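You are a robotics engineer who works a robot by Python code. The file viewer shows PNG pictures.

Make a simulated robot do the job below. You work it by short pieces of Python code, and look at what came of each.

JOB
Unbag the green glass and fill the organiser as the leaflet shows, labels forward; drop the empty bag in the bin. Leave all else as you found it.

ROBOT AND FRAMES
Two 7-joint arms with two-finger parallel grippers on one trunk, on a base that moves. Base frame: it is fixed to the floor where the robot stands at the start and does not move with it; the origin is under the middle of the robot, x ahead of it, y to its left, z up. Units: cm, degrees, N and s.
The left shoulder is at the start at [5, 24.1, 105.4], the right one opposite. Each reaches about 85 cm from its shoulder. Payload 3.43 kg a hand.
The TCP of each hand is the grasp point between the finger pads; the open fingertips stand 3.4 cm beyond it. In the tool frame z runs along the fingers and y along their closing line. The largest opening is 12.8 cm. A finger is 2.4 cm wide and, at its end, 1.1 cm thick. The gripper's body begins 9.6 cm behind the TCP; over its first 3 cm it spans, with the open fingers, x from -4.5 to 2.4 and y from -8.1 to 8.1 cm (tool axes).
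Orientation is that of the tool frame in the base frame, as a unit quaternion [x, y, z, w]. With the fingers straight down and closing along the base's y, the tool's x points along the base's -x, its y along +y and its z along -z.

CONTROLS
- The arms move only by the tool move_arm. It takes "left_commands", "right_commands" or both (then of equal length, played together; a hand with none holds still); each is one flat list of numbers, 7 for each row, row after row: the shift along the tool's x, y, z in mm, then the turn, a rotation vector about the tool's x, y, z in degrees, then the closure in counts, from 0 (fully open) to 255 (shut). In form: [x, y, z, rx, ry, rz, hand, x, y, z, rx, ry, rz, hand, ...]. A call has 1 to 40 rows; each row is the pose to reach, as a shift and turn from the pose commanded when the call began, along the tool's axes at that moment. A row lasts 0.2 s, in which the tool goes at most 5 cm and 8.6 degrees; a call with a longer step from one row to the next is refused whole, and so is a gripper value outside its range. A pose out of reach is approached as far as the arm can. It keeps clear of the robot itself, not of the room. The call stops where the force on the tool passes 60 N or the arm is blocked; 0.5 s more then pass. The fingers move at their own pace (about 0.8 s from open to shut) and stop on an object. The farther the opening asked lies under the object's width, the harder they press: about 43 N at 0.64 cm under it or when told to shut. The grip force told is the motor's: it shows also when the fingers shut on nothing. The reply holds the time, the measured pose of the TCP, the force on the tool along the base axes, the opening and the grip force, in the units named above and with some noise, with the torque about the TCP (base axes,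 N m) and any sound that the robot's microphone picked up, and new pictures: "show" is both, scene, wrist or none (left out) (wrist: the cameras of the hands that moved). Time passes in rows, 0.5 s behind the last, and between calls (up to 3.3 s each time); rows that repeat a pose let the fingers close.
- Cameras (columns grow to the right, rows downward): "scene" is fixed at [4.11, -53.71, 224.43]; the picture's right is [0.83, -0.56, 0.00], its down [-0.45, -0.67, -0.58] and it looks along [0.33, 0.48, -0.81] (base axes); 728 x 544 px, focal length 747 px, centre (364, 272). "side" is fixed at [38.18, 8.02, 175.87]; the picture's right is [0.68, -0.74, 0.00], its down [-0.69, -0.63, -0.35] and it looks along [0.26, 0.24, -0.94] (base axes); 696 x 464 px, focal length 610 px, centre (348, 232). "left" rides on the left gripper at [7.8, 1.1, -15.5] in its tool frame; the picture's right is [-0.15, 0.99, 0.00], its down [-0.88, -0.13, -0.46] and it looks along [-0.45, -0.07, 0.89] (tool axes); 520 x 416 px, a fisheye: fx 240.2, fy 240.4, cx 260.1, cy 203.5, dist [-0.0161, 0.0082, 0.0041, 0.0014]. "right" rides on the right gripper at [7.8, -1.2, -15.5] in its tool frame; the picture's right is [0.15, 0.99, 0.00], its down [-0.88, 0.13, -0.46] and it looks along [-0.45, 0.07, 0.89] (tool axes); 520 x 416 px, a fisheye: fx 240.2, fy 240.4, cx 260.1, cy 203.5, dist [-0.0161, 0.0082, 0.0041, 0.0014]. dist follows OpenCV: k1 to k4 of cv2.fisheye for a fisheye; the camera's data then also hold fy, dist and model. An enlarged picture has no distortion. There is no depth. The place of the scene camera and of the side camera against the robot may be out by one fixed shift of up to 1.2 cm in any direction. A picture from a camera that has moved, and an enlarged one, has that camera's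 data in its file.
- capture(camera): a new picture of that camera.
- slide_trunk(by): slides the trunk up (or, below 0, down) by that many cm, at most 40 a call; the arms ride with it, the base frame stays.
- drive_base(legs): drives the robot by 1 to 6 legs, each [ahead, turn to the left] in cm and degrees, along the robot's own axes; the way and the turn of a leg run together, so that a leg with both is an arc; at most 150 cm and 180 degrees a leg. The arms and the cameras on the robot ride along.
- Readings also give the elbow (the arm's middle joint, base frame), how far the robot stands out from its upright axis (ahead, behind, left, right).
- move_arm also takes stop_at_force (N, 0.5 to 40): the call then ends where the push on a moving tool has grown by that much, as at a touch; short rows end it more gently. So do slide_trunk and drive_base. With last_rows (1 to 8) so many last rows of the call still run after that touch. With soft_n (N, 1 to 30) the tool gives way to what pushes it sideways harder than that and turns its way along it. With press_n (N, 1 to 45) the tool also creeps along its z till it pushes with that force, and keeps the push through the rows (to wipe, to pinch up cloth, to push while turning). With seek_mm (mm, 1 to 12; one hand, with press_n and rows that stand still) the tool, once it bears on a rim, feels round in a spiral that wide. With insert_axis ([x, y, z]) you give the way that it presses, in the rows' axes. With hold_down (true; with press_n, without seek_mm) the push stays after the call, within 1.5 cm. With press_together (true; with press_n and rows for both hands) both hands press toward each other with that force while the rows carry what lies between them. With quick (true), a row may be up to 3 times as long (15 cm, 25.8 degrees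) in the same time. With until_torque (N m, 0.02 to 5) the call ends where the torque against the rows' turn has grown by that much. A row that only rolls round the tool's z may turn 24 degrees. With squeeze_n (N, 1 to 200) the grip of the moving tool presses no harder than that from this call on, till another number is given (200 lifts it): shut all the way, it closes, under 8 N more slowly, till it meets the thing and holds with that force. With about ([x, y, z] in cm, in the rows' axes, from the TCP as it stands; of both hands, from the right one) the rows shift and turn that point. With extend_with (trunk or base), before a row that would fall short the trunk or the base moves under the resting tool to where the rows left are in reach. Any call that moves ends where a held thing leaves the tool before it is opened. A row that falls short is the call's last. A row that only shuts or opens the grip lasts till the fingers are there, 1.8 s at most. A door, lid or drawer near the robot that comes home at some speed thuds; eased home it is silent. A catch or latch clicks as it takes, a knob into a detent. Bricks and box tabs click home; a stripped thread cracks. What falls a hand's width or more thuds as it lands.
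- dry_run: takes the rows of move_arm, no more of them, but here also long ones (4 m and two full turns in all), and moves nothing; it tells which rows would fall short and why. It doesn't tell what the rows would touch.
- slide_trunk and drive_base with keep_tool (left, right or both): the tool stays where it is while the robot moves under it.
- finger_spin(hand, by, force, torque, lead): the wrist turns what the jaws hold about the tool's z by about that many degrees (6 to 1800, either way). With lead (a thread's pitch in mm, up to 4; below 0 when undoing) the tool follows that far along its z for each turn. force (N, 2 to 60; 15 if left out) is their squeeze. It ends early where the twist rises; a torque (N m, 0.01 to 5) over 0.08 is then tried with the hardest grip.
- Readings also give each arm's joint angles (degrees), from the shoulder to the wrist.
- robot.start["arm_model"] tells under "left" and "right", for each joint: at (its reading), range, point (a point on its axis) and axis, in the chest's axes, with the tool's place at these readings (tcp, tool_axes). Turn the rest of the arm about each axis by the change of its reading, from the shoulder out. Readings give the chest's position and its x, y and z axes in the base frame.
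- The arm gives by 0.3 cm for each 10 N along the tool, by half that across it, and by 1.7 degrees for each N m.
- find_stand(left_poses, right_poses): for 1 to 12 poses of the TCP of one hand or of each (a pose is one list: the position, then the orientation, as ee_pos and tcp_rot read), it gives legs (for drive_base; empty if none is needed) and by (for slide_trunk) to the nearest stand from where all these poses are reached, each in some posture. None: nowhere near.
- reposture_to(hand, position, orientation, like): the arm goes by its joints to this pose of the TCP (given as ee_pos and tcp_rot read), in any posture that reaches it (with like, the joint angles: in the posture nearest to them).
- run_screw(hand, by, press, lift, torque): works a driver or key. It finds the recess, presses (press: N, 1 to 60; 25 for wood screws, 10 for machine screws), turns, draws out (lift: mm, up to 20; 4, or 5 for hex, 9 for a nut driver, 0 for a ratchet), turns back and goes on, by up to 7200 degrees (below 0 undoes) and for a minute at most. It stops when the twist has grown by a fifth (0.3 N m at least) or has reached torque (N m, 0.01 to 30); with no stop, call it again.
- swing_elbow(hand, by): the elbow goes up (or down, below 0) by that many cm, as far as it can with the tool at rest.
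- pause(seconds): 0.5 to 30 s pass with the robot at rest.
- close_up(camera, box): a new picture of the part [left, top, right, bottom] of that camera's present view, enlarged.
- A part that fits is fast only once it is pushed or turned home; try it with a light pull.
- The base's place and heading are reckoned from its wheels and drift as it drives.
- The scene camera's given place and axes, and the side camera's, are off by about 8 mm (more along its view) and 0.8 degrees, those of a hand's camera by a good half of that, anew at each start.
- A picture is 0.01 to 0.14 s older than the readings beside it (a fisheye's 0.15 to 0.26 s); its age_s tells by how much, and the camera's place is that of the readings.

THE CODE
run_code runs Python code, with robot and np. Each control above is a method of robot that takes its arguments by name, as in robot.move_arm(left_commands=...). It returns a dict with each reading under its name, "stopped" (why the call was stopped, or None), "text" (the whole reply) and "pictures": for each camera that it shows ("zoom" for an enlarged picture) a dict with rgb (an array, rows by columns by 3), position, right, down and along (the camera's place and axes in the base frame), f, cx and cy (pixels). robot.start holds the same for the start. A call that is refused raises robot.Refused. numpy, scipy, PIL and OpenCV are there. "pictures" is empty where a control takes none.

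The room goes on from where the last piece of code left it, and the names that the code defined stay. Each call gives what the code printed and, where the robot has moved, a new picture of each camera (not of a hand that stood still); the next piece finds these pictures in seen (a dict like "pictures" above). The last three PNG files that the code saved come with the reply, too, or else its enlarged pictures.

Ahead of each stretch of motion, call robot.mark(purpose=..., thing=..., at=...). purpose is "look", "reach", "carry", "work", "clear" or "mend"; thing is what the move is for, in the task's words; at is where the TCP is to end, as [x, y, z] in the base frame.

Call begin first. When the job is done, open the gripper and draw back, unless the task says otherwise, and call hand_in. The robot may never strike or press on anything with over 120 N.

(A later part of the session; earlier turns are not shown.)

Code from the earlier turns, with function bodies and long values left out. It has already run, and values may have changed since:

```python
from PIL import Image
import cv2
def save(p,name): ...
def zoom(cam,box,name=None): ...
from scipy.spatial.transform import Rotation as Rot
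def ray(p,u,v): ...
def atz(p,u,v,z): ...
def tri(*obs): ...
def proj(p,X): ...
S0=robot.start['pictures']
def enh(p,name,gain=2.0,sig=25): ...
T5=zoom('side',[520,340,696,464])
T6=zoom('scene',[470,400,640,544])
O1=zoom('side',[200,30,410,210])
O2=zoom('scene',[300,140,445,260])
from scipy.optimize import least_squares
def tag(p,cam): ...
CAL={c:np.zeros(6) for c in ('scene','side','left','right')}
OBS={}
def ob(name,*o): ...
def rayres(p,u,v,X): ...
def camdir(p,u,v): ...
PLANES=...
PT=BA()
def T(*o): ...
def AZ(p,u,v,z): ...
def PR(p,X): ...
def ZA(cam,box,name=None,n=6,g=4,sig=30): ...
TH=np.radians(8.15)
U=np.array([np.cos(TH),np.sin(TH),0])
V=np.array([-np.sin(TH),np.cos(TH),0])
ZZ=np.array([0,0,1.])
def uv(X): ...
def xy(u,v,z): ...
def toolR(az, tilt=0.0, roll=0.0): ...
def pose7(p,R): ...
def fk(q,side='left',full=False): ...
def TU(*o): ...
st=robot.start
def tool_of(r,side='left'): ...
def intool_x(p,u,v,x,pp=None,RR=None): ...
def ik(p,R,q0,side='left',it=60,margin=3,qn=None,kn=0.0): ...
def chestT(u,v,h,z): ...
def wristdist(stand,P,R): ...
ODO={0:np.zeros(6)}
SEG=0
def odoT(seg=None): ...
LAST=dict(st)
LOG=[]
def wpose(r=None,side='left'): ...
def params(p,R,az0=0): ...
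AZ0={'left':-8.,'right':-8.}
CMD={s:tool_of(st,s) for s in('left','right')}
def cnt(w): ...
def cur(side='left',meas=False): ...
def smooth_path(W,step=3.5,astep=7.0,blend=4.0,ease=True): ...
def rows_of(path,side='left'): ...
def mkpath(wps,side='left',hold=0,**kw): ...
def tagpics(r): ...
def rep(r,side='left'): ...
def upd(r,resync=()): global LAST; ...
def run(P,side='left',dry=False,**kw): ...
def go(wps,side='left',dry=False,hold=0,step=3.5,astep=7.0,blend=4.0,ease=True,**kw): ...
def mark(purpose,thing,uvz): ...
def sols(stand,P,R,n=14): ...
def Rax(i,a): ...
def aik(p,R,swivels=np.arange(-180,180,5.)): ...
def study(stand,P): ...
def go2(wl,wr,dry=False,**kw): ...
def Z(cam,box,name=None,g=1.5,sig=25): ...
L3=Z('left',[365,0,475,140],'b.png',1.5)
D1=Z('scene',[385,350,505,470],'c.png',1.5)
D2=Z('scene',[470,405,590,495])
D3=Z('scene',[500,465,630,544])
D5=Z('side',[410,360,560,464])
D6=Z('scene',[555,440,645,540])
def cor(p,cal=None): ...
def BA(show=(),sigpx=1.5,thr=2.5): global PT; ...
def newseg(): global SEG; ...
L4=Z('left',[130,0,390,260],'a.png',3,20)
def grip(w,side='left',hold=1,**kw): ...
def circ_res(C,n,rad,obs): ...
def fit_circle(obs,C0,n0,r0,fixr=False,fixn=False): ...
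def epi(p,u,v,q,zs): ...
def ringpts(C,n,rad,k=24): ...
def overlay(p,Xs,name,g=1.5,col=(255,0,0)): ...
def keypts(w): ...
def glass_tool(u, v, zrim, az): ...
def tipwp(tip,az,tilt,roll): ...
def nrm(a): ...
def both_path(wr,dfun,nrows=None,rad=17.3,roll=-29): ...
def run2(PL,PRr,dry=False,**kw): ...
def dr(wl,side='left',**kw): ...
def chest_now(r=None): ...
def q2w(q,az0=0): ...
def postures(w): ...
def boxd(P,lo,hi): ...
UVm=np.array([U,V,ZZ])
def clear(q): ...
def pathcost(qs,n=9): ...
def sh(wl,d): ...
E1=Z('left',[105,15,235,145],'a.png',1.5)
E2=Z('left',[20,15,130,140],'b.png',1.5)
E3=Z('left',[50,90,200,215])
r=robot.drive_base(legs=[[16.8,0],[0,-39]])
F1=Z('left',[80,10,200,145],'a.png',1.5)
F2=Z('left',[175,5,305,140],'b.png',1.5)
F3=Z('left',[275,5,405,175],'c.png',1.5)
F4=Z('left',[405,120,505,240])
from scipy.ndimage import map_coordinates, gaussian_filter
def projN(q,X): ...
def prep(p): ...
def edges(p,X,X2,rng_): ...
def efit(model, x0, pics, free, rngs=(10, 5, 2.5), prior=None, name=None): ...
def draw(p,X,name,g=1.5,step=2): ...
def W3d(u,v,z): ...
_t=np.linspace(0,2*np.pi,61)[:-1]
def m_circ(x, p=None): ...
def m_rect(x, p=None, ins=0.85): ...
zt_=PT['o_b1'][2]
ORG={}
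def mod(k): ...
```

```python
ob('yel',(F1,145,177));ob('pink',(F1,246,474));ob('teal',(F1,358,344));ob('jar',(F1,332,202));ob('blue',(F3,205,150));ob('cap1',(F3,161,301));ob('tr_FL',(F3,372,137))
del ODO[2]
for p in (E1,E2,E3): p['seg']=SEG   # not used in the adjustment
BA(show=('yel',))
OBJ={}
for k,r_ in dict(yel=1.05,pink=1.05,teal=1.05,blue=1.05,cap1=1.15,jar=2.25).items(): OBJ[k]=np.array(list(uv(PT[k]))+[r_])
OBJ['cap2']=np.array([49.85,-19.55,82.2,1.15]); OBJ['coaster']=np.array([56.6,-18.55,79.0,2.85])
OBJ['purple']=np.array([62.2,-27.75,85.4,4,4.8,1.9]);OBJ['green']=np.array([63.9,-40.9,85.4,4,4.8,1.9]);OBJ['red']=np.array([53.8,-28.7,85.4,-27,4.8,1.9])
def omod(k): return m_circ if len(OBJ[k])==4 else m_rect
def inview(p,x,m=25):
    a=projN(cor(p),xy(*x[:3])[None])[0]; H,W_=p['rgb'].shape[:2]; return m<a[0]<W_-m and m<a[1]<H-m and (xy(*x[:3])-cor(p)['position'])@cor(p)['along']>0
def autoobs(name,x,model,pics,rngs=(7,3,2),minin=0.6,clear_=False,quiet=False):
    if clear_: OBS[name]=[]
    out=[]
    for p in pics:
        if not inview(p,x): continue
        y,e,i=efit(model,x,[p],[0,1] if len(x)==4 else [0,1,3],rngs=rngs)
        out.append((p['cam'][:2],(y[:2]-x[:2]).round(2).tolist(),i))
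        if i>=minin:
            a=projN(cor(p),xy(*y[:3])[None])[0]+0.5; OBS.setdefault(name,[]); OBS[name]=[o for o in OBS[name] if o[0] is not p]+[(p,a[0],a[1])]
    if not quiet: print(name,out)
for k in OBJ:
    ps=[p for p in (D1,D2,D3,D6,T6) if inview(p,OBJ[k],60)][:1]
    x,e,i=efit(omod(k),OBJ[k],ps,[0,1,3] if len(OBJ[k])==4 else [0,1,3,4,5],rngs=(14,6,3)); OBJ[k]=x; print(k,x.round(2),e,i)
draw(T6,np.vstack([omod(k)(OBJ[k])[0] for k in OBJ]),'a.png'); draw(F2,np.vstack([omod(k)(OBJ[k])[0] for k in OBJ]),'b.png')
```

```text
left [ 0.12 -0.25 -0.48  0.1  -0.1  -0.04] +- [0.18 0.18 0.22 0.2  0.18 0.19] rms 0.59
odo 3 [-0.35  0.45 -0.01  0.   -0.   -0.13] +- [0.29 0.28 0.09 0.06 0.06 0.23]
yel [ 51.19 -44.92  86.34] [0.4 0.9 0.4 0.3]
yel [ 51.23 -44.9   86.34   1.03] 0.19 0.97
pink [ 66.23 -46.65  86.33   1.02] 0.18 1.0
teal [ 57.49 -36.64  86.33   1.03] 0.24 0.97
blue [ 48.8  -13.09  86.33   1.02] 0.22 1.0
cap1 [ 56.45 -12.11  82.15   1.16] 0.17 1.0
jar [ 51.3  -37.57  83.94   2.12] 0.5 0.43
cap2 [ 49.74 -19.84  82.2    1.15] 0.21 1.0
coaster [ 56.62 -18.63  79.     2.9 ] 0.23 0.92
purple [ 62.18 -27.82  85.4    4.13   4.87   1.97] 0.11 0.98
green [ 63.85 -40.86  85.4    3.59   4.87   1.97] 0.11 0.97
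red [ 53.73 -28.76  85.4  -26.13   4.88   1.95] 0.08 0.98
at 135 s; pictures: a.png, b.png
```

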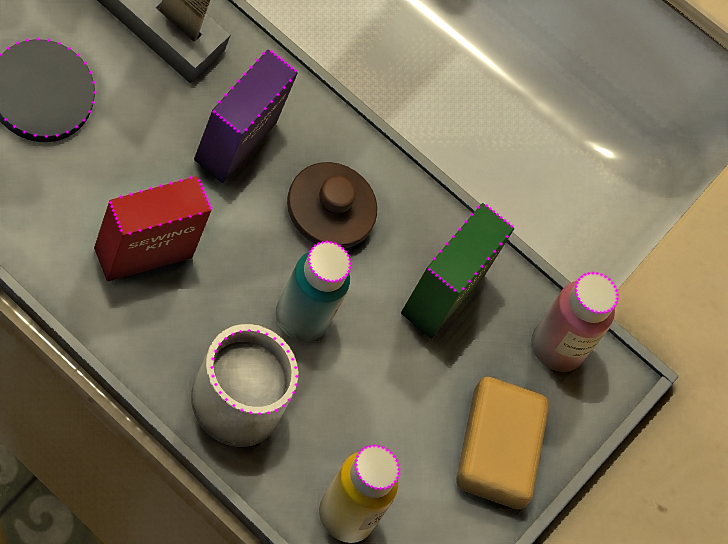

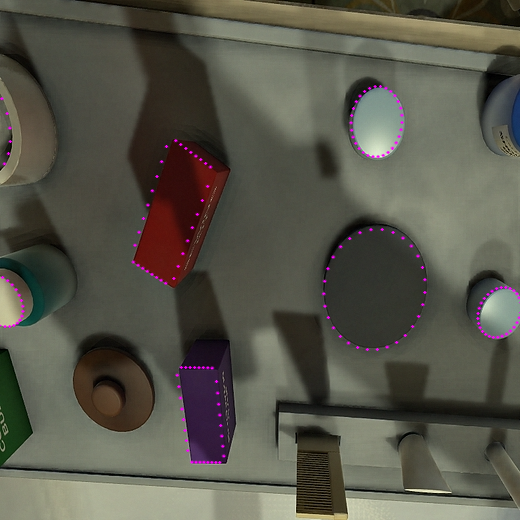

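```python
OBJ['jar'][:]=[51.3,-37.4,83.94,2.3]; OBJ['jar'],e,i=efit(m_circ,OBJ['jar'],[D3],[0,1,3],rngs=(5,3,2)); print(OBJ['jar'],e,i)
PLANES['box']=lambda n:n in('purple','green','red'); PLANES['cap']=lambda n:n in('cap1','cap2')
PLANES['bt']=lambda n:n in('yel','teal','pink','blue')
def refit_all(left_tray,left_org,quiet=True):
    for k in OBJ:
        sc=[p for p in (D1,D2,D3,D6,T6) if inview(p,OBJ[k],60)][:1]+[p for p in (D5,T5) if inview(p,OBJ[k],45)][:1]
        autoobs(k,OBJ[k],omod(k),sc+left_tray,clear_=True,quiet=quiet)
    for k in ORG:
        autoobs('o_'+k,ORG[k],mod(k),[O1,O2]+left_org,rngs=(5,3,2),clear_=True,quiet=quiet)
def take_PT():
    for k in OBJ:
        if k in PT: OBJ[k][:3]=[PT[k]@U,PT[k]@V,PT[k][2]]
    for k in ORG:
        if 'o_'+k in PT: ORG[k][:3]=[PT['o_'+k]@U,PT['o_'+k]@V,PT['o_'+k][2]]
for n_ in ['o_dFL','o_dBL','o_dBR','o_dFR','o_p1FL','o_p1BL','o_p3BR','o_p3FR','o_FL','o_FR','foldR','purp_tFL']: OBS.pop(n_,None)
for it in range(2):
    refit_all([F1,F2,F3],[L3,L4,F4]); BA(); take_PT()
for k in OBJ:
    ps=[o[0] for o in OBS[k]]; x,e,i=efit(omod(k),OBJ[k],ps,[3] if len(OBJ[k])==4 else [3,4,5],rngs=(3,2)); OBJ[k]=x; print(k,x.round(2),len(ps),e,i)
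for k in ORG:
    ORG[k],e,i=efit(mod(k),ORG[k],[O1,O2],[3] if len(ORG[k])==4 else [3,4,5],rngs=(3,2)); print(k,ORG[k].round(2),len(OBS['o_'+k]),end=' | ')
```

```text
[ 51.34696216 -37.37798686  83.94         2.28319567] 0.29 1.0
left [ 0.15 -0.13 -0.4   0.13 -0.03 -0.13] +- [0.18 0.19 0.23 0.16 0.19 0.19] rms 0.4
odo 3 [-0.41  0.27 -0.02 -0.    0.   -0.15] +- [0.32 0.35 0.09 0.06 0.06 0.24]
left [ 0.15 -0.13 -0.41  0.13 -0.03 -0.13] +- [0.18 0.19 0.23 0.16 0.19 0.19] rms 0.39
odo 3 [-0.41  0.27 -0.02 -0.    0.   -0.15] +- [0.32 0.35 0.09 0.06 0.06 0.24]
yel [ 51.26 -44.93  86.59   1.03] 2 0.23 1.0
pink [ 66.23 -46.65  86.59   1.02] 2 0.18 1.0
teal [ 57.49 -36.67  86.59   1.03] 2 0.25 0.97
blue [ 48.79 -13.18  86.59   1.02] 2 0.32 0.98
cap1 [ 56.48 -12.15  82.32   1.16] 3 0.37 0.97
jar [ 51.4  -37.4   84.09   2.28] 2 0.26 1.0
cap2 [ 49.79 -19.88  82.32   1.15] 3 0.26 1.0
coaster [ 56.38 -18.82  79.82   2.89] 4 0.45 0.93
purple [ 62.28 -27.83  85.43   4.21   4.87   1.96] 3 0.43 0.98
green [ 63.95 -40.85  85.43   3.65   4.87   1.97] 2 0.17 0.98
red [ 53.83 -28.76  85.43 -26.17   4.88   1.97] 3 0.31 0.94
b1 [83.85 51.9  80.57  1.47] 4 | b2 [83.85 47.52 80.57  1.47] 5 | b3 [83.85 43.14 80.57  1.47] 5 | b4 [83.84 38.75 80.57  1.47] 5 | t1 [89.43 33.55 80.57  0.61] 5 | t2 [89.43 28.77 80.57  0.61] 5 | tube [85.23 28.78 80.57  0.85] 5 | jar [76.96 40.57 80.57  2.37] 5 | glass [77.65 31.   80.57  2.97] 5 | p1 [89.23 51.18 80.57 89.97  5.05  2.16] 4 | p2 [89.23 45.21 80.57 89.96  5.05  2.17] 5 | p3 [89.23 39.23 80.57 89.96  5.05  2.17] 5 | dish [76.97 49.53 80.57 89.92  8.15  5.76] 5 | comb [85.24 33.56 80.57 89.97  2.75  0.6 ] 5 |
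at 135 s; pictures: none, as the robot has not moved
```

```python
def box_edges(c,R,size,cam,n=14,zr=(-1,1),ins=0.85):
    # visible edges of a box: centre c, axes R, full sizes
    h=np.array(size)/2; cl=R.T@(cam-c); vis={(a,s):s*cl[a]>h[a] for a in range(3) for s in(-1,1)}; A=[];B=[]
    for a in range(3):
        b,d=[(1,2),(0,2),(0,1)][a]
        for sb in(-1,1):
            for sd in(-1,1):
                if vis[(b,sb)] or vis[(d,sd)]:
                    P=np.zeros((n,3)); P[:,a]=np.linspace(-ins,ins,n)*h[a]; P[:,b]=sb*h[b]; P[:,d]=sd*h[d]; Q=P.copy(); Q[:,a]+=.01; A.append(P);B.append(Q)
    return c+np.vstack(A)@R.T,c+np.vstack(B)@R.T
def Rz(a): return Rot.from_euler('z',a+np.degrees(TH),degrees=True).as_matrix()
def m_box(x,p):  # u,v,ztop,az,L,W,H
    return box_edges(xy(x[0],x[1],x[2]-x[6]/2),Rz(x[3]),x[4:7],cor(p)['position'])
for k,ps in dict(red=[D2,F2],purple=[T5,D2,F2],green=[T6,F1]).items():
    x,e,i=efit(m_box,list(OBJ[k])+[6.9],ps,[6],rngs=(8,4,2),name='a.png' if k=='red' else None); print(k,x.round(2),e,i)
def gpose(c,az,tilt,ct=(0,0,1.9),roll=0):
    # TCP pose that puts tool point ct on the point c (u,v,z)
    return list(xy(*c[:3])@UVm.T-(toolR(az,tilt,roll)@np.array(ct))@UVm.T)+[az,tilt,roll]
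def up(w,dz,g=None): return [w[0],w[1],w[2]+dz]+list(w[3:6])+([] if g is None else [cnt(g)])
x=OBJ['purple']; g=gpose((x[0],x[1],x[2]-1.5),x[3],20); print(np.round(g,2))
pl=gpose((89.23,51.18,x[2]-1.5),90,20)
dr([up(g,7,3.6),g,up(g,13),(73,-16,99.5,25,20,0),(77,15,99,60,20,0),up(pl,9),pl],step=4.8,astep=8.4)
```

```text
red [ 53.83 -28.76  85.43 -26.17   4.88   1.97   6.53] 0.44 0.95
purple [ 62.28 -27.83  85.43   4.21   4.87   1.96   6.49] 0.43 0.92
green [ 63.95 -40.85  85.43   3.65   4.87   1.97   6.48] 0.4 0.87
[ 61.63 -27.87  85.71   4.21  20.     0.  ]
29 every row is in reach
at 135 s; pictures: scene, side, a.png
```

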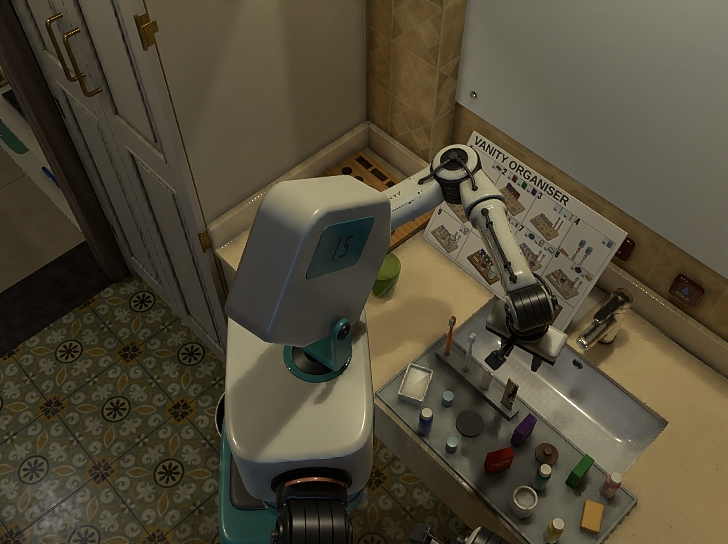

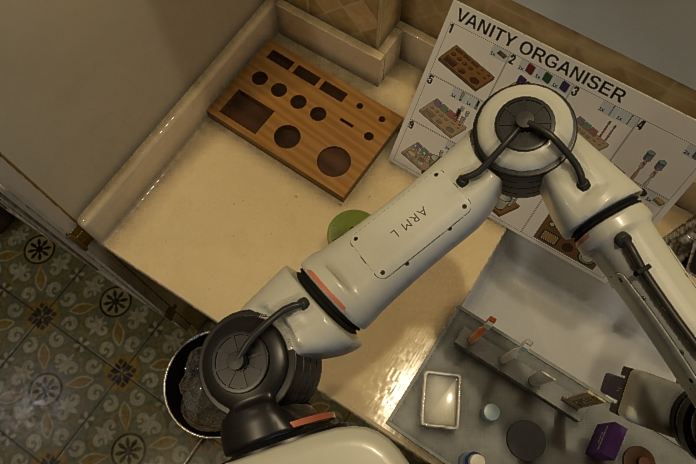

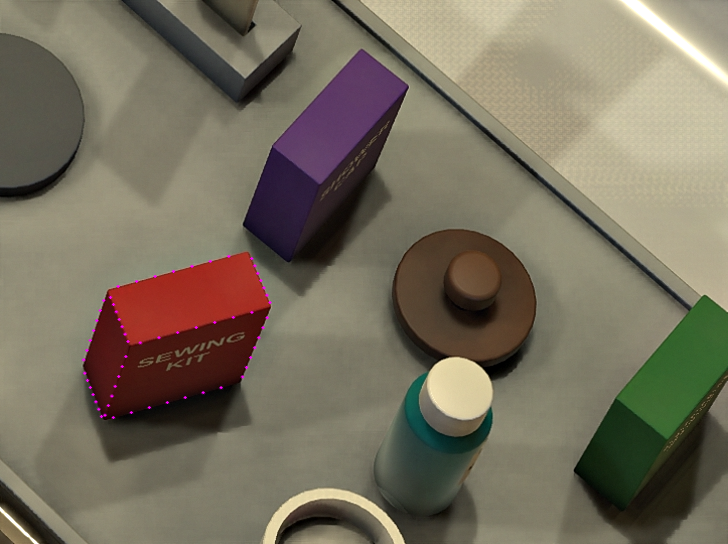

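```python
def capt(X,half=55,name=None,cam='left',g=1.5):
    # enlarged picture round the world point X
    full=robot.capture(camera=cam)['pictures'][cam]; full['cam']=cam; full['seg']=SEG
    u,v=PR(full,X); H,W_=full['rgb'].shape[:2]; hv=half if cam in('left','right') else half*H/W_
    u=float(np.clip(u,half,W_-half)); v=float(np.clip(v,hv,H-hv))
    return Z(cam,[u-half,v-hv,u+half,v+hv],name,g)
mark('reach','purple box',g)
r=go([up(g,12,3.6),up(g,6.5,3.6)],step=3)
H1=capt(xy(*x[:3]),50); H2=Z('left',[60,20,230,190]); H3=Z('left',[300,10,470,180])
y,e,i=efit(m_box,list(x)+[6.5],[H1],[0,1,3],rngs=(12,5,2.5),name='a.png'); print(y.round(2),(y[:4]-x[:4]).round(2),e,i)
```

```text
t 136.6 stop None pose [ 61.48 -27.7   92.14   4.01  20.07  -0.27] F [-0.8, -0.8, -0.1] M [-0.01, -0.01, 0.02] w 3.67 gf 0.0
   q [94.3, 10.5, -103.4, 96.6, 77.1, -89.6, 129.0] elbow [ 68.15  -3.   121.07] chest [23.03, -0.27, 119.08]
    ["left joints allow a turn about the tool's z of: [300.0, -50.0]", 'stops so far: 1']
[ 62.08 -27.87  85.43   4.19   4.87   1.96   6.5 ] [-0.2  -0.05  0.   -0.02] 0.49 0.72
at 137 s; pictures: scene, left, side, a.png
```

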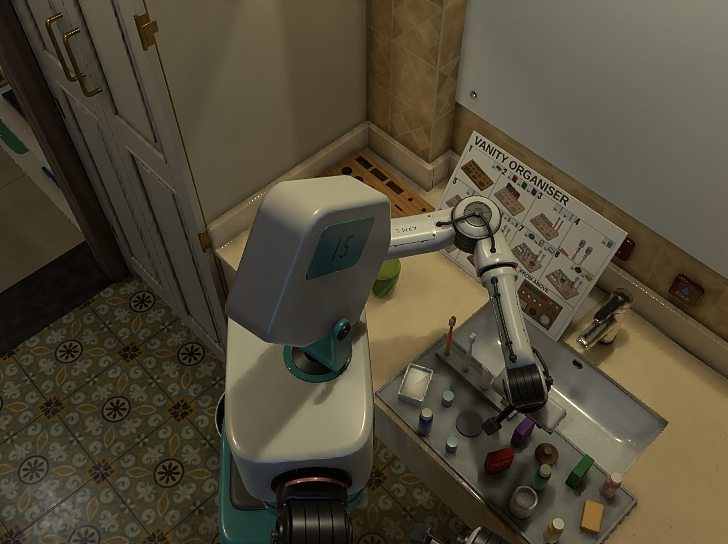

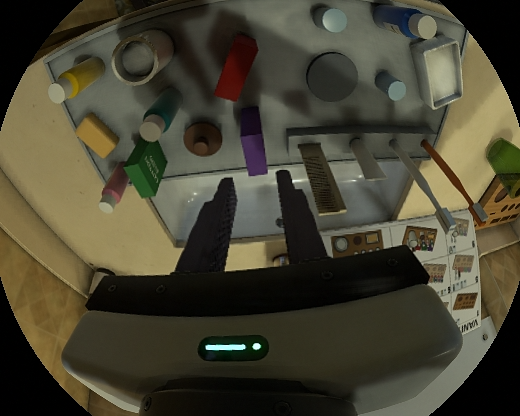

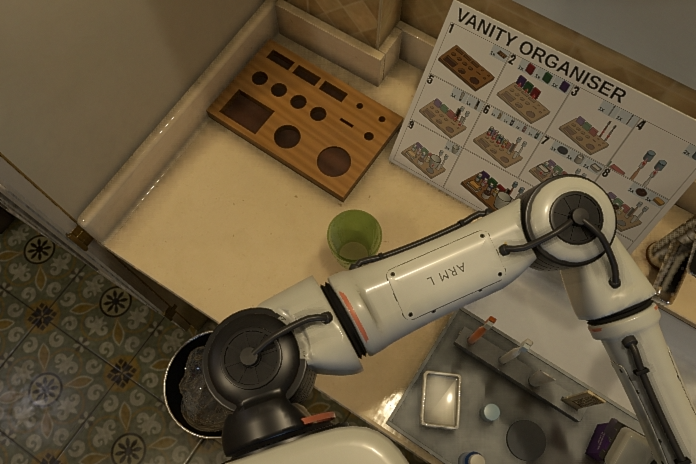

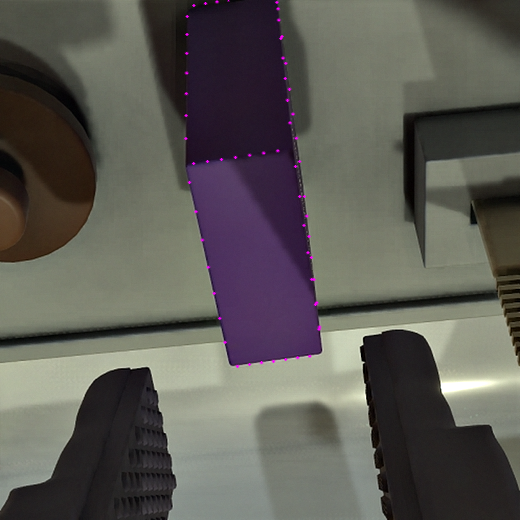

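```python
def addview(pics,keys,table='obj',rngs=(8,4,2),quiet=True):
    for k in keys:
        if table=='obj': autoobs(k,OBJ[k],omod(k),pics,rngs=rngs,quiet=quiet)
        else: autoobs('o_'+k,ORG[k],mod(k),pics,rngs=rngs,quiet=quiet)
H4=Z('left',[195,10,355,130])
addview([H1],['purple'],rngs=(12,5,2)); addview([H2],['yel','pink','teal','jar','green']); addview([H3],['cap1','blue']); addview([H4],['red','coaster','cap2'])
BA(); take_PT()
for k in ['purple','red','green','cap1','coaster','teal']: print(k,OBJ[k].round(2),len(OBS[k]))
x=OBJ['purple']; y,e,i=efit(m_box,list(x)+[6.5],[H1],[0,1,3],rngs=(8,4,2)); print(y.round(2),e,i)
```

```text
left [ 0.23 -0.16 -0.35  0.19 -0.05 -0.12] +- [0.17 0.18 0.21 0.14 0.18 0.18] rms 0.39
odo 3 [-0.26  0.03 -0.01  0.   -0.   -0.18] +- [0.3  0.29 0.09 0.06 0.06 0.23]
purple [ 62.38 -28.05  85.17   4.21   4.87   1.96] 3
red [ 53.87 -28.98  85.17 -26.17   4.88   1.97] 4
green [ 64.05 -41.14  85.17   3.65   4.87   1.97] 2
cap1 [ 56.56 -12.3   82.06   1.16] 4
coaster [ 56.45 -18.99  79.53   2.89] 5
teal [ 57.55 -36.94  86.35   1.03] 3
[ 62.32 -28.06  85.17   4.42   4.87   1.96   6.5 ] 0.49 0.63
at 137 s; pictures: 365_zoom.png
```

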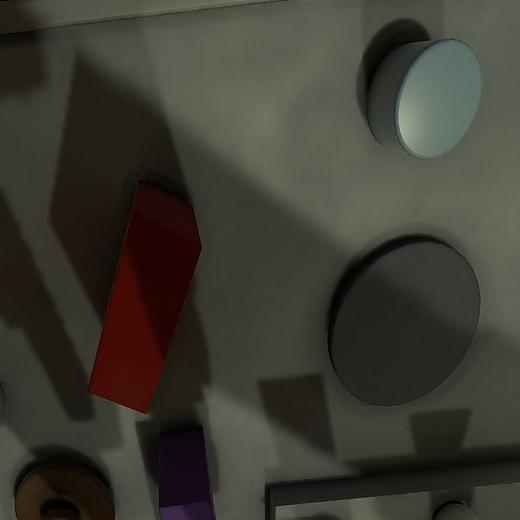

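```python
g=gpose((y[0],y[1],y[2]-1.5),y[3],20)
r=go([g+[cnt(3.6)]],step=2.2)
r=grip(0,squeeze_n=25)
pT,RT=wpose()
HB=capt(xy(y[0],y[1],y[2]-2),55)
# pose of the held box in the tool frame: x,y,z of centre, rotation vector
def held_box(size):
    def m(z,p):
        pp,RR_=p['tool']; return box_edges(pp+RR_@z[:3],RR_@Rot.from_rotvec(np.radians(z[3:6])).as_matrix(),size,cor(p)['position'])
    return m
HB['tool']=(pT,RT)
c0=RT.T@(xy(y[0],y[1],y[2]-3.25)-pT); r0=np.degrees(Rot.from_matrix(RT.T@Rz(y[3])).as_rotvec()); print(c0.round(2),r0.round(1))
y2,e,i=efit(m_box,y,[HB],[0,1,3],rngs=(10,5,2.5),name='a.png'); print(y2.round(2),e,i,(RT.T@(xy(y2[0],y2[1],y2[2]-3.25)-pT)).round(2))
```

```text
t 138.2 stop None pose [ 61.66 -28.05  85.42   4.12  20.06  -0.13] F [0.2, -0.3, 0.0] M [0.01, -0.01, -0.01] w 3.67 gf 0.1
   q [87.0, 8.9, -108.3, 93.1, 70.0, -84.2, 130.5] elbow [ 67.75  -3.8  117.26] chest [23.01, -0.08, 119.38]
    ["left joints allow a turn about the tool's z of: [300.0, -60.0]", 'stops so far: 1']
t 139.6 stop None pose [ 6.161e+01 -2.790e+01  8.535e+01  4.480e+00  1.994e+01 -8.000e-02] F [-0.9, 0.0, 0.3] M [-0.01, 0.01, 0.03] w 1.89 gf 22.4
   q [86.9, 9.0, -108.2, 93.2, 70.0, -84.4, 130.9] elbow [ 67.67  -3.56 117.27] chest [23.01, -0.08, 119.38]
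    ["left joints allow a turn about the tool's z of: [300.0, -70.0]", 'stops so far: 1']
[ 0.51 -0.22  3.46] [ 1.000e-01 -1.601e+02 -1.000e-01]
Traceback (most recent call last):
  File "code85", line 14, in <module>
    y2,e,i=efit(m_box,y,[HB],[0,1,3],rngs=(10,5,2.5),name='a.png'); print(y2.round(2),e,i,(RT.T@(xy(y2[0],y2[1],y2[2]-3.25)-pT)).round(2))
           ~~~~^^^^^^^^^^^^^^^^^^^^^^^^^^^^^^^^^^^^^^^^^^^^^^^^^^^
  File "code79", line 28, in efit
    s=least_squares(f,x[free],loss='cauchy',f_scale=max(0.6,rg/5)); x[free]=s.x
  File "code79", line 26, in f
    r=[w*((projN(q,model(z,p)[0])-m)*nr).sum(1) for p,q,(m,nr,w) in zip(pics,qs,E)]
           ~~~~~~~~~~~~~~~~~~~~~~^~
ValueError: operands could not be broadcast together with shapes (98,2) (126,2)
at 140 s; pictures: scene, left, side, 369_zoom.png
```

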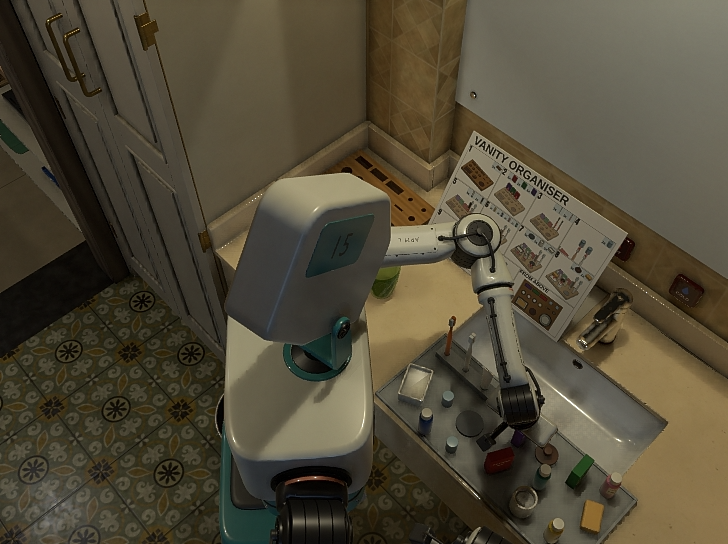

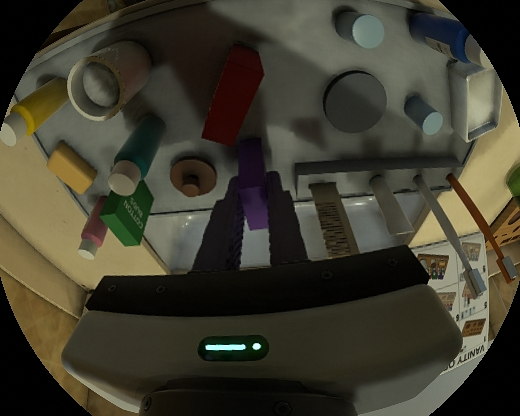

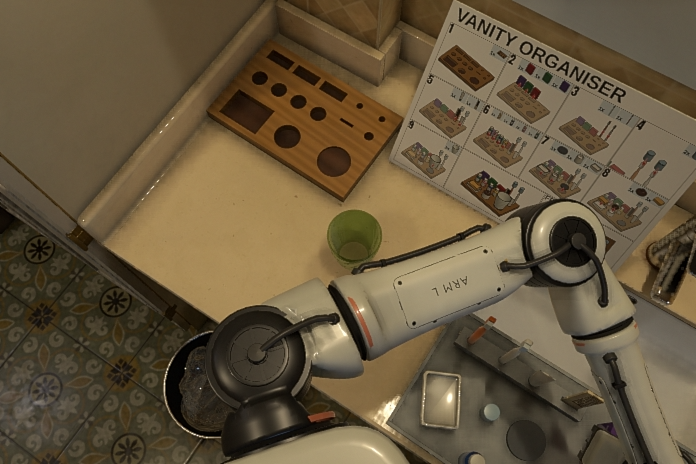

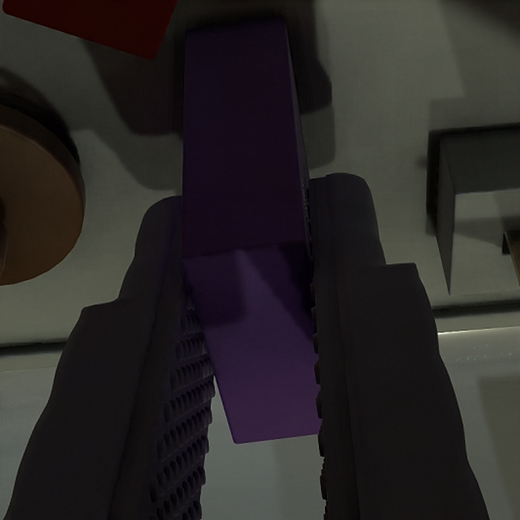

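```python
def box_edges(c,R,size,cam,n=14,ins=0.85,p=None):
    h=np.array(size)/2; cl=R.T@(cam-c); vis={(a,s):s*cl[a]>h[a]+1.0 for a in range(3) for s in(-1,1)}
    if p is not None: vis=p.setdefault('vis',vis)
    A=[];B=[]
    for a in range(3):
        b,d=[(1,2),(0,2),(0,1)][a]
        for sb in(-1,1):
            for sd in(-1,1):
                if vis[(b,sb)] or vis[(d,sd)]:
                    P=np.zeros((n,3)); P[:,a]=np.linspace(-ins,ins,n)*h[a]; P[:,b]=sb*h[b]; P[:,d]=sd*h[d]; Q=P.copy(); Q[:,a]+=.01; A.append(P);B.append(Q)
    return c+np.vstack(A)@R.T,c+np.vstack(B)@R.T
def m_box(x,p): return box_edges(xy(x[0],x[1],x[2]-x[6]/2),Rz(x[3]),x[4:7],cor(p)['position'],p=p)
_efit=efit
def efit(model,x0,pics,free,**kw):
    for p in pics: p.pop('vis',None)
    return _efit(model,x0,pics,free,**kw)
def held_box(size,Rb):
    def m(z,p):
        pp,RR_=p['tool']; return box_edges(pp+RR_@z[:3],RR_@Rb@Rot.from_rotvec(np.radians(z[3:6])).as_matrix(),size,cor(p)['position'],p=p)
    return m
Rb=toolR(0,20).T@Rz(0)
for free in ([0,1],[0,1,2,4],[0,1,2,3,4,5]):
    z,e,i=efit(held_box([4.88,1.965,6.5],Rb),list(c0)+[0,0,0],[HB],free,rngs=(12,6,3),name='a.png'); print(z.round(2),e,i)
for k in range(3):
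    r=robot.capture(camera='left'); print(r['pictures']['left']['position'],r.get('left_ee_pos'),r.get('left_tcp_rot'))
print(HB['position'],LAST['left_ee_pos'],LAST['left_tcp_rot'])
```

```text
[ 0.36 -0.23  3.46  0.    0.    0.  ] 0.37 0.66
[ 0.47 -0.2   3.3   0.    0.35  0.  ] 0.45 0.63
[ 0.46 -0.19  3.31  0.36  0.41  0.3 ] 0.45 0.64
[ 52.79 -20.71  97.37] None None
[ 52.79 -20.71  97.37] None None
[ 52.79 -20.71  97.37] None None
[ 52.79 -20.71  97.37] [65.32, -18.91, 85.36] [-0.11, 0.979, 0.02, 0.172]
at 140 s; pictures: a.png
```

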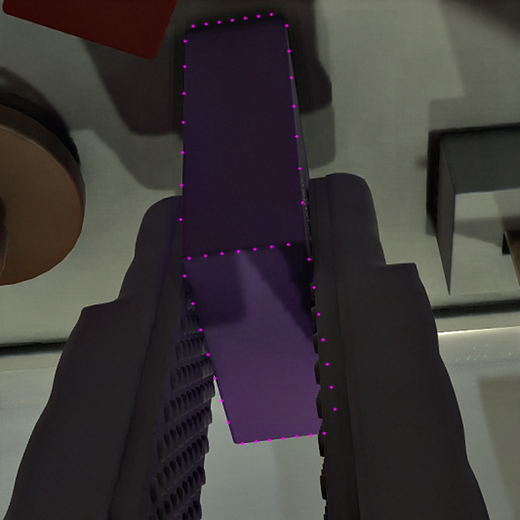

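```python
def camR(p):
    R=np.array([p['right'],p['down'],p['along']],float).T; U_,_,Vt=np.linalg.svd(R); return U_@Vt
L_=[(tool_of(r),r['pictures']['left']) for r in LOG if 'left' in r.get('pictures',{})]
NOMp=np.array([7.8,1.1,-15.5]); NOMR=None
cands=[(st,S0['left'])]+[(r,r['pictures']['left']) for r in LOG if 'left' in r.get('pictures',{})]
print(len(cands))
VIEWS=[(st,S0['left']),(LAST,HB)]
Rs_=[];Ps_=[]
for r_,p_ in VIEWS+[(LOG[-3],H1)]:
    pp,RR_=tool_of(r_); Ps_.append(RR_.T@(np.array(p_['position'])-pp)); Rs_.append(RR_.T@camR(p_))
print(np.round(Ps_,2)); NOMp=np.mean(Ps_,0); NOMR=Rot.from_matrix(Rs_).mean().as_matrix(); print(NOMR.round(3))
def tool_from_pic(p):
    R=camR(p)@NOMR.T; P=np.array(p['position'])-R@NOMp; Ro,to=odoT(p.get('seg',0)); return Ro@P+to,Ro@R
def tool2cam(Xt):
    c=CAL['left']; return Rot.from_rotvec(np.radians(c[3:])).as_matrix().T@(NOMR.T@(np.array(Xt)-NOMp)-c[:3])
MID=[tool2cam([0.47,-0.2,3.3])]    # camera-frame points known to lie on the jaws' mid-plane
import inspect
def midres(c): 
    dR=Rot.from_rotvec(np.radians(c[3:])).as_matrix(); return np.array([(NOMp+NOMR@(c[:3]+dR@m))[1]/0.03 for m in MID])
_ls=least_squares
def BA2(**kw):
    global least_squares
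    least_squares=lambda f,x0,**k:_ls(lambda x:np.concatenate([f(x),midres(x[12:18])]),x0,**k)
    try: BA(**kw)
    finally: least_squares=_ls
    take_PT()
BA2(); print({k:ORG[k].round(2).tolist() for k in('p1','p2','p3')},OBJ['purple'].round(2))
HB['tool']=tool_from_pic(HB)
z,e,i=efit(held_box([4.88,1.965,6.5],Rb),[0.47,0,3.3,0,0,0],[HB],[0,1,2,4],rngs=(6,3)); print(z.round(2),e,i)
```

```text
1
[[  7.76   1.24 -15.56]
 [  7.77   1.04 -15.59]
 [  7.67   0.95 -15.47]]
[[-0.146 -0.88  -0.451]
 [ 0.989 -0.131 -0.066]
 [-0.001 -0.456  0.89 ]]
left [ 0.42 -0.19 -0.41  0.15 -0.03 -0.17] +- [0.07 0.18 0.21 0.14 0.18 0.18] rms 0.39
odo 3 [-0.05 -0.15 -0.01  0.   -0.   -0.28] +- [0.24 0.25 0.09 0.06 0.06 0.22]
{'p1': [89.7, 51.33, 80.3, 89.97, 5.05, 2.16], 'p2': [89.69, 45.33, 80.3, 89.96, 5.05, 2.17], 'p3': [89.67, 39.31, 80.3, 89.96, 5.05, 2.17]} [ 62.46 -28.07  85.18   4.21   4.87   1.96]
[0.47 0.03 3.33 0.   0.47 0.  ] 0.39 0.6
at 140 s; pictures: none, as the robot has not moved
```

```python
def cmp_(r,p):
    pp,RR_=tool_of(r); c=np.array(r['chest position']); Rc=np.array(r['chest axes']).T; t,Rf=fk(r['left_joint angles'])
    print('cam in tool',(RR_.T@(np.array(p['position'])-pp)).round(2),np.degrees(Rot.from_matrix(NOMR.T@RR_.T@camR(p)).as_rotvec()).round(2),'ee',r['left_ee_pos'],r['left_tcp_rot'],'fk',(c+Rc@t).round(2),'cmd',CMD['left'][0].round(2))
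cmp_(LAST,seen['left'])
r=robot.pause(seconds=0.5); upd(r); p=robot.capture(camera='left')['pictures']['left']; cmp_(r,p); print(r['chest axes'],r['robot x, y, heading'],r['chest position'])
cmp_(st,S0['left']); cmp_(LOG[1],L3)
```

```text
cam in tool [  7.77   1.04 -15.59] [-0.11 -0.    0.11] ee [65.32, -18.91, 85.36] [-0.11, 0.979, 0.02, 0.172] fk [ 65.31 -18.81  85.28] cmd [ 65.41 -19.11  85.46]
cam in tool [  7.77   1.04 -15.58] [-0.12  0.    0.1 ] ee [65.34, -18.91, 85.37] [-0.11, 0.979, 0.02, 0.172] fk [ 65.32 -18.81  85.28] cmd [ 65.41 -19.11  85.46]
[[0.8718, -0.4898, 0.0], [0.4898, 0.8718, 0.0], [0.0, 0.0, 1.0]] [22.88, -0.34, -29.2] [23.02, -0.08, 119.38]
cam in tool [  7.76   1.24 -15.56] [ 0.14 -0.04  0.05] ee [38.36, 41.1, 101.44] [0.0, 1.0, 0.0, 0.001] fk [ 38.38  41.18 101.54] cmd [ 65.41 -19.11  85.46]
cam in tool [  7.62   1.13 -15.33] [ 0.05 -0.24  0.05] ee [42.13, 34.37, 108.57] [0.655, 0.756, -0.002, -0.001] fk [ 42.09  34.25 108.62] cmd [ 65.41 -19.11  85.46]
at 140 s; pictures: scene, side
```

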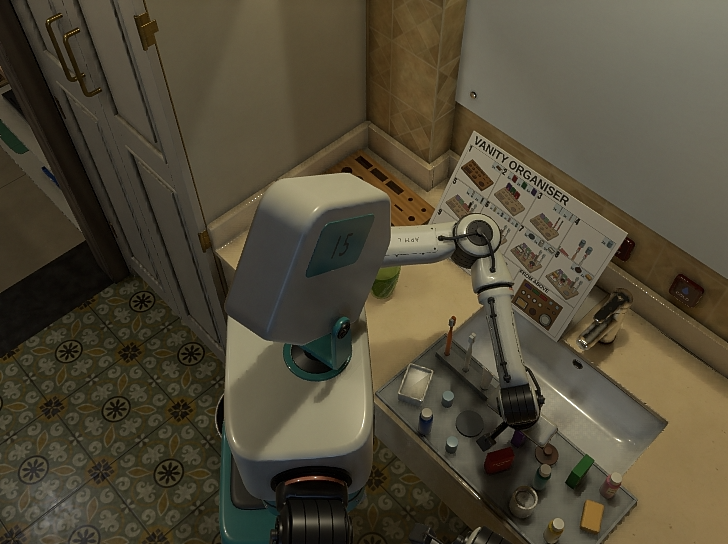

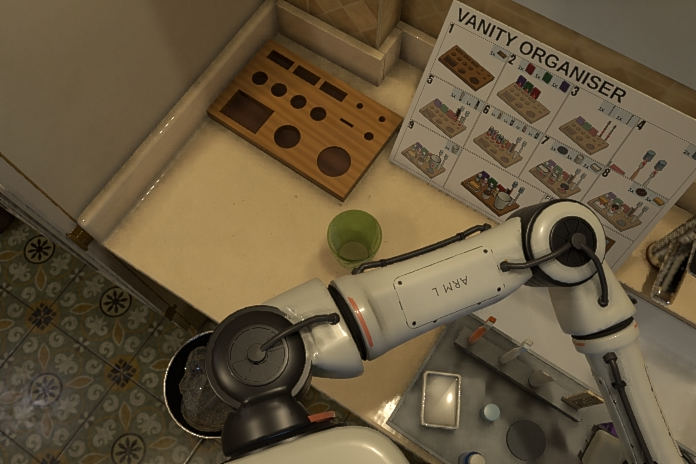

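```python
NOMp=np.array([7.76,1.1,-15.52]); BA2()
HB['tool']=tool_from_pic(HB)
z,e,i=efit(held_box([4.88,1.965,6.5],Rb),[0.47,0,3.3,0,0,0],[HB],[0,1,2,4],rngs=(6,3)); print(z.round(2),e,i)
def campose():
    p=robot.capture(camera='left')['pictures']['left']; p['cam']='left'; p['seg']=SEG; return tool_from_pic(p)
def chk():
    P,R=campose(); w=params(P,R,AZ0['left']); print('cam-derived',w.round(2),'minus cmd',(w-cur()).round(2)); return w
def objpose(c,Ro_,ph,Rh,az0):
    R=Ro_@Rh.T; return list(params(xy(*c)-R@ph,R,az0))
ph=z[:3].copy(); Rh=Rb@Rot.from_rotvec(np.radians(z[3:6])).as_matrix()
t=ORG['p1']; hov=objpose((t[0],t[1],t[2]+1.5+3.25),Rz(t[3]),ph,Rh,90); print(np.round(hov,2))
chk()
wl=[up(g,13),(73,-16,99.5,25,20,0),(77,15,99,60,20,0),up(hov,7),hov]
if dr(wl):
    mark('carry','purple box',up(hov,-3))
    r=go(wl); chk()
    HP=capt(xy(t[0],t[1],t[2]+1),45,'a.png'); HO=capt(xy(83,42,80.3),85,'b.png')
```

```text
left [ 0.4  -0.18 -0.4   0.16 -0.04 -0.16] +- [0.07 0.18 0.21 0.14 0.18 0.18] rms 0.38
odo 3 [-0.07 -0.13 -0.01  0.   -0.   -0.26] +- [0.24 0.25 0.09 0.06 0.06 0.22]
[ 0.38 -0.    3.54  0.   -0.07  0.  ] 0.42 0.66
[89.67 50.47 88.51 89.97 19.93 -0.  ]
cam-derived [ 61.73 -28.14  85.44   4.29  20.06  -0.15] minus cmd [-0.05  0.15 -0.01 -0.04  0.06 -0.15]
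33 every row is in reach
t 147.2 stop None pose [89.54 50.58 88.41 89.85 19.87 -0.28] F [0.2, 0.4, -1.3] M [0.02, -0.02, 0.0] w 1.88 gf 22.3
   q [91.9, 91.2, -114.7, 47.5, 85.0, -71.7, 87.9] elbow [ 61.34  36.53 118.81] chest [23.01, -0.08, 119.37]
    ["left joints allow a turn about the tool's z of: [260.0, -80.0]", 'stops so far: 1']
cam-derived [ 8.962e+01  5.050e+01  8.839e+01  8.981e+01  1.995e+01 -6.000e-02] minus cmd [-0.05  0.03 -0.12 -0.15  0.01 -0.06]
at 147 s; pictures: scene, left, side, a.png, b.png
```

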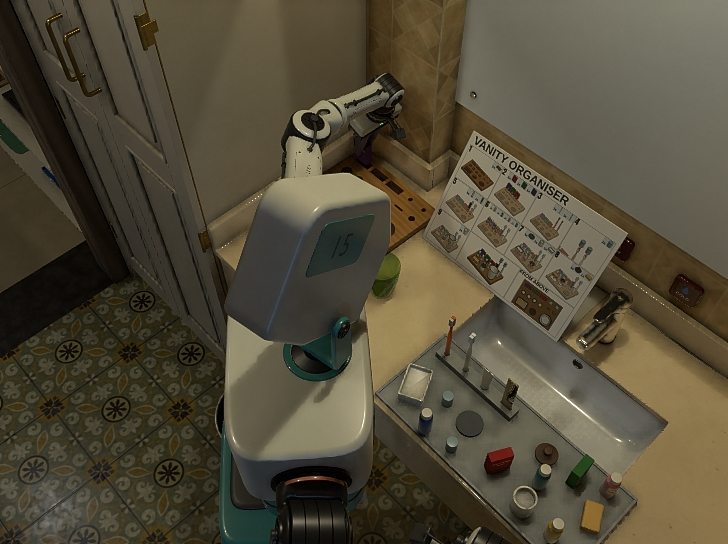

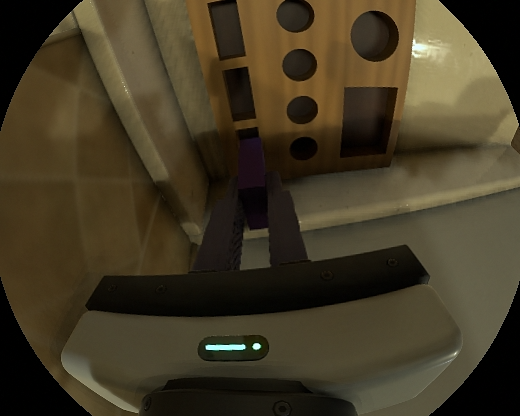

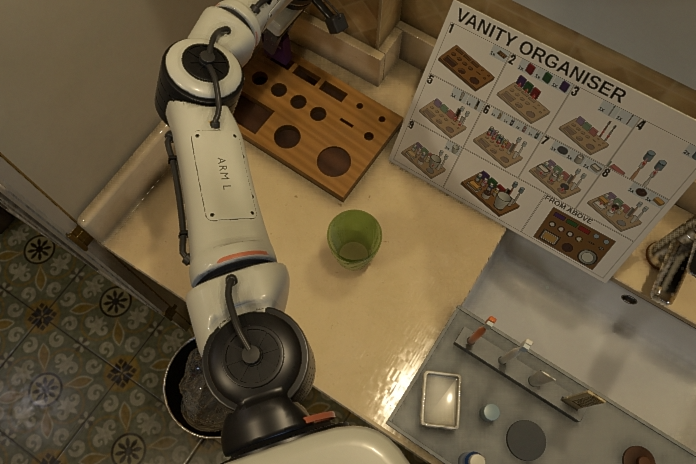

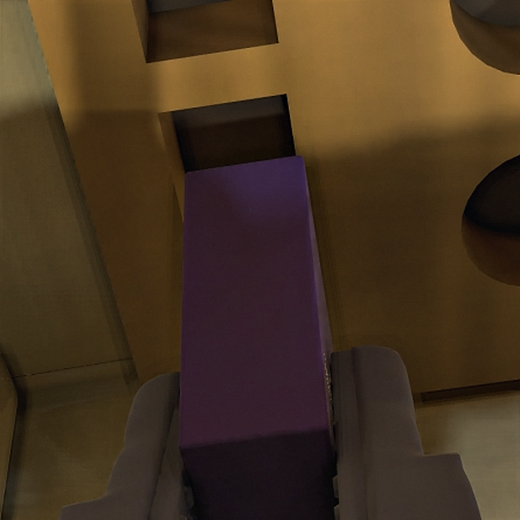

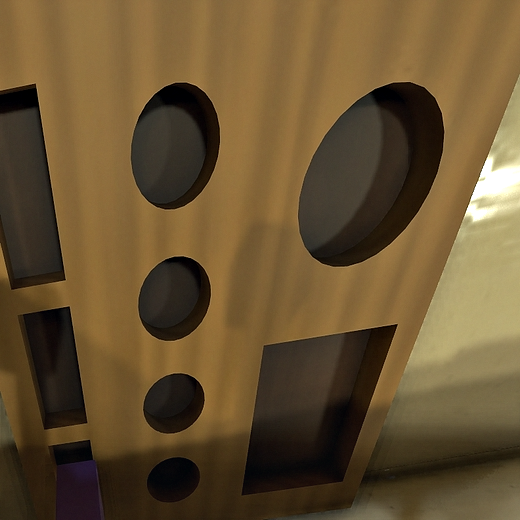

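```python
HO2=Z('left',[195,15,395,185])
addview([HO2],['b1','b2','b3','b4','jar','dish','p2','p3'],'org',rngs=(10,5,2),quiet=False)
BA2(); 
def resize_org():
    for k in ORG: ORG[k],e,i=efit(mod(k),ORG[k],[O1,O2],[3] if len(ORG[k])==4 else [3,4,5],rngs=(3,2))
resize_org(); print({k:ORG[k].round(2).tolist() for k in('p1','p2','p3','b1','t2')})
def org_model(keys):
    base=[mod(k)(ORG[k]) for k in keys]; A=np.vstack([b[0] for b in base]); B=np.vstack([b[1] for b in base])
    def m(z,p,c=None):
        R=Rot.from_rotvec(np.radians(z[3:6])).as_matrix(); t=xy(*z[:3]); return (A-m.c)@R.T+m.c+t,(B-m.c)@R.T+m.c+t
    return m
def org_fit(pics,keys,tgt,name=None,rngs=(8,4,2),free=(0,1,2,5)):
    m=org_model(keys); m.c=xy(*ORG[tgt][:3])
    z,e,i=efit(m,np.zeros(6),pics,list(free),rngs=rngs,name=name); print('organiser shift',z.round(2),e,i); return z
zo=org_fit([HO2,HP],['b1','b2','b3','jar','dish','p2','p3'],'p1'); zo6=org_fit([HO2,HP],['b1','b2','b3','jar','dish','p2','p3'],'p1',free=range(6))
HP['tool']=tool_from_pic(HP); HP2=capt(xy(t[0],t[1],t[2]+5),55); HP2['tool']=HP['tool']
hb=held_box([4.88,1.965,6.5],Rb)
for free in ([0,1],[0,1,2,4]):
    z2,e,i=efit(hb,z,[HP2],free,rngs=(8,4,2),name='a.png'); P_,R_=HP['tool']; Rw=R_@Rb@Rot.from_rotvec(np.radians(z2[3:6])).as_matrix(); print(z2.round(2),e,i,'bottom',uv(P_+R_@z2[:3]-3.25*Rw[:,2]),uv(Rw[:,2]*100))
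SP=capt(xy(t[0],t[1],t[2]+2),28,cam='side'); SP['tool']=HP['tool']
draw(SP,np.vstack([hb(z2,SP)[0],m_rect(ORG['p1'])[0]]),'b.png')
```

```text
o_b1 [('le', [0.21, -0.28], 1.0)]
o_b2 [('le', [0.19, -0.3], 1.0)]
o_b3 [('le', [0.18, -0.31], 0.92)]
o_b4 [('le', [0.16, -0.33], 0.62)]
o_jar [('le', [0.17, -0.31], 0.75)]
o_dish [('le', [0.21, -0.31], 1.0)]
o_p2 [('le', [0.19, -0.32], 0.8)]
o_p3 [('le', [0.17, 0.13], 0.78)]
left [ 0.44 -0.14 -0.33  0.18 -0.15 -0.11] +- [0.05 0.17 0.2  0.13 0.12 0.11] rms 0.54
odo 3 [-0.26 -0.12  0.    0.01 -0.   -0.24] +- [0.14 0.14 0.09 0.06 0.06 0.19]
o_p3 [89.62 39.33 80.27] [1.2 1.3 1.  0.8 0.5 3.6]
{'p1': [89.64, 51.18, 80.28, 89.81, 5.06, 2.17], 'p2': [89.63, 45.17, 80.28, 89.77, 5.07, 2.18], 'p3': [89.62, 39.33, 80.27, 89.8, 4.83, 2.18], 'b1': [84.25, 51.92, 80.28, 1.47], 't2': [89.77, 28.69, 80.28, 0.61]}
organiser shift [ 0.04 -0.05  0.05  0.    0.   -0.14] 0.43 0.5
organiser shift [ 0.04 -0.07  0.14  0.15 -0.47 -0.24] 0.39 0.52
[ 0.34  0.01  3.54  0.   -0.07  0.  ] 0.39 0.55 bottom [89.4  51.44 81.72] [ 9.e-02 -4.e-02  1.e+02]
[0.38 0.02 3.49 0.   0.55 0.  ] 0.4 0.84 bottom [89.39 51.35 81.76] [9.000e-02 1.030e+00 9.999e+01]
at 147 s; pictures: a.png, b.png
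```

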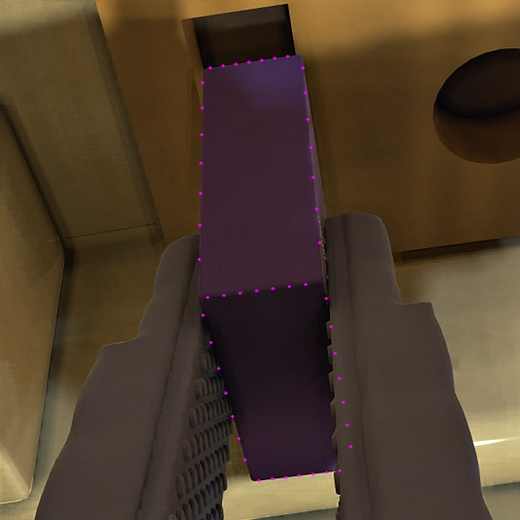

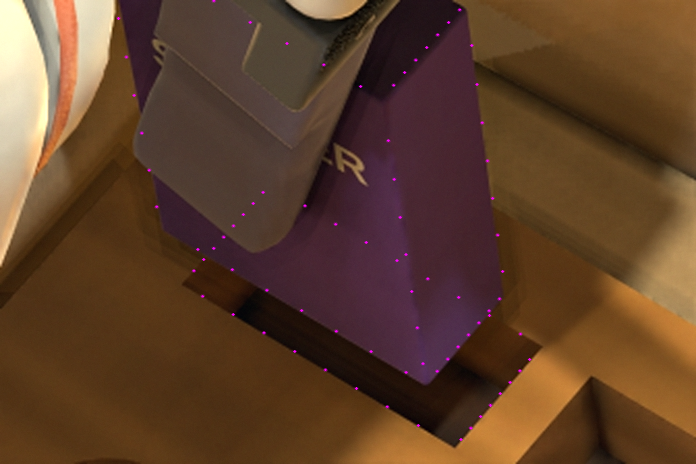

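```python
OBS['o_p3']=[o for o in OBS['o_p3'] if o[0] is not HO2]
for k in('p3',): ORG[k][4]=5.06
addview([HO2],['b1','b2','b3','b4','jar','dish','p2'],'org',rngs=(4,2)); BA2(); resize_org()
print({k:ORG[k].round(2).tolist() for k in('p1','p2','p3')})
def shift_model(model,z):
    def m(d,p):
        A,B=model(z,p); t=xy(*d[:3]); return A+t,B+t
    return m
def rel(pics_obj,pics_org,model,z,bottom,keys,tgt,name=None):
    # bottom: tool-frame point of the held thing that must meet the target's centre
    P_,R_=tool_from_pic(pics_obj[0]) if pics_obj[0]['cam']=='left' else campose()
    for p in pics_obj: p['tool']=(P_,R_)
    d,e,i=efit(shift_model(model,z),np.zeros(3),pics_obj,[0,1],rngs=(7,4,2),name=name)
    m=org_model(keys); m.c=xy(*ORG[tgt][:3]); o,e2,i2=efit(m,np.zeros(6),pics_org,[0,1],rngs=(7,4,2))
    b=(P_+R_@bottom)@UVm.T+d; c=ORG[tgt][:3]+o[:3]-b
    print(pics_obj[0]['cam'],'obj',d.round(2),e,i,'org',o[:2].round(2),e2,i2,'=> correction',c.round(2)); return c
HP2['tool']=tool_from_pic(HP2); z2,e,i=efit(hb,z2,[HP2],[0,1,2,4],rngs=(5,3,2)); print(z2.round(2),e,i)
def boxbottom(z,Rb,H): return z[:3]-H/2*(Rb@Rot.from_rotvec(np.radians(z[3:6])).as_matrix())[:,2]
c1=rel([HP2],[HO2,HP],hb,z2,boxbottom(z2,Rb,6.5),['b1','b2','p1','p2'],'p1')
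c2=rel([SP],[SP],hb,z2,boxbottom(z2,Rb,6.5),['p1','b2'],'p1')
```

```text
left [ 0.44 -0.14 -0.35  0.15 -0.14 -0.06] +- [0.05 0.17 0.2  0.13 0.12 0.11] rms 0.38
odo 3 [-0.28 -0.13 -0.01  0.01  0.   -0.17] +- [0.14 0.14 0.09 0.06 0.06 0.19]
{'p1': [89.58, 51.12, 80.38, 89.81, 5.06, 2.17], 'p2': [89.57, 45.13, 80.37, 89.79, 5.06, 2.17], 'p3': [89.55, 39.14, 80.38, 89.8, 5.06, 2.17]}
[0.38 0.02 3.47 0.   0.52 0.  ] 0.36 0.83
left obj [-0.  0.  0.] 0.38 0.84 org [0.03 0.01] 0.43 0.57 => correction [ 0.28 -0.24 -1.38]
side obj [ 0.03 -0.07  0.  ] 0.35 0.44 org [-0.01 -0.02] 0.33 0.31 => correction [ 0.22 -0.2  -1.38]
at 147 s; pictures: none, as the robot has not moved
```

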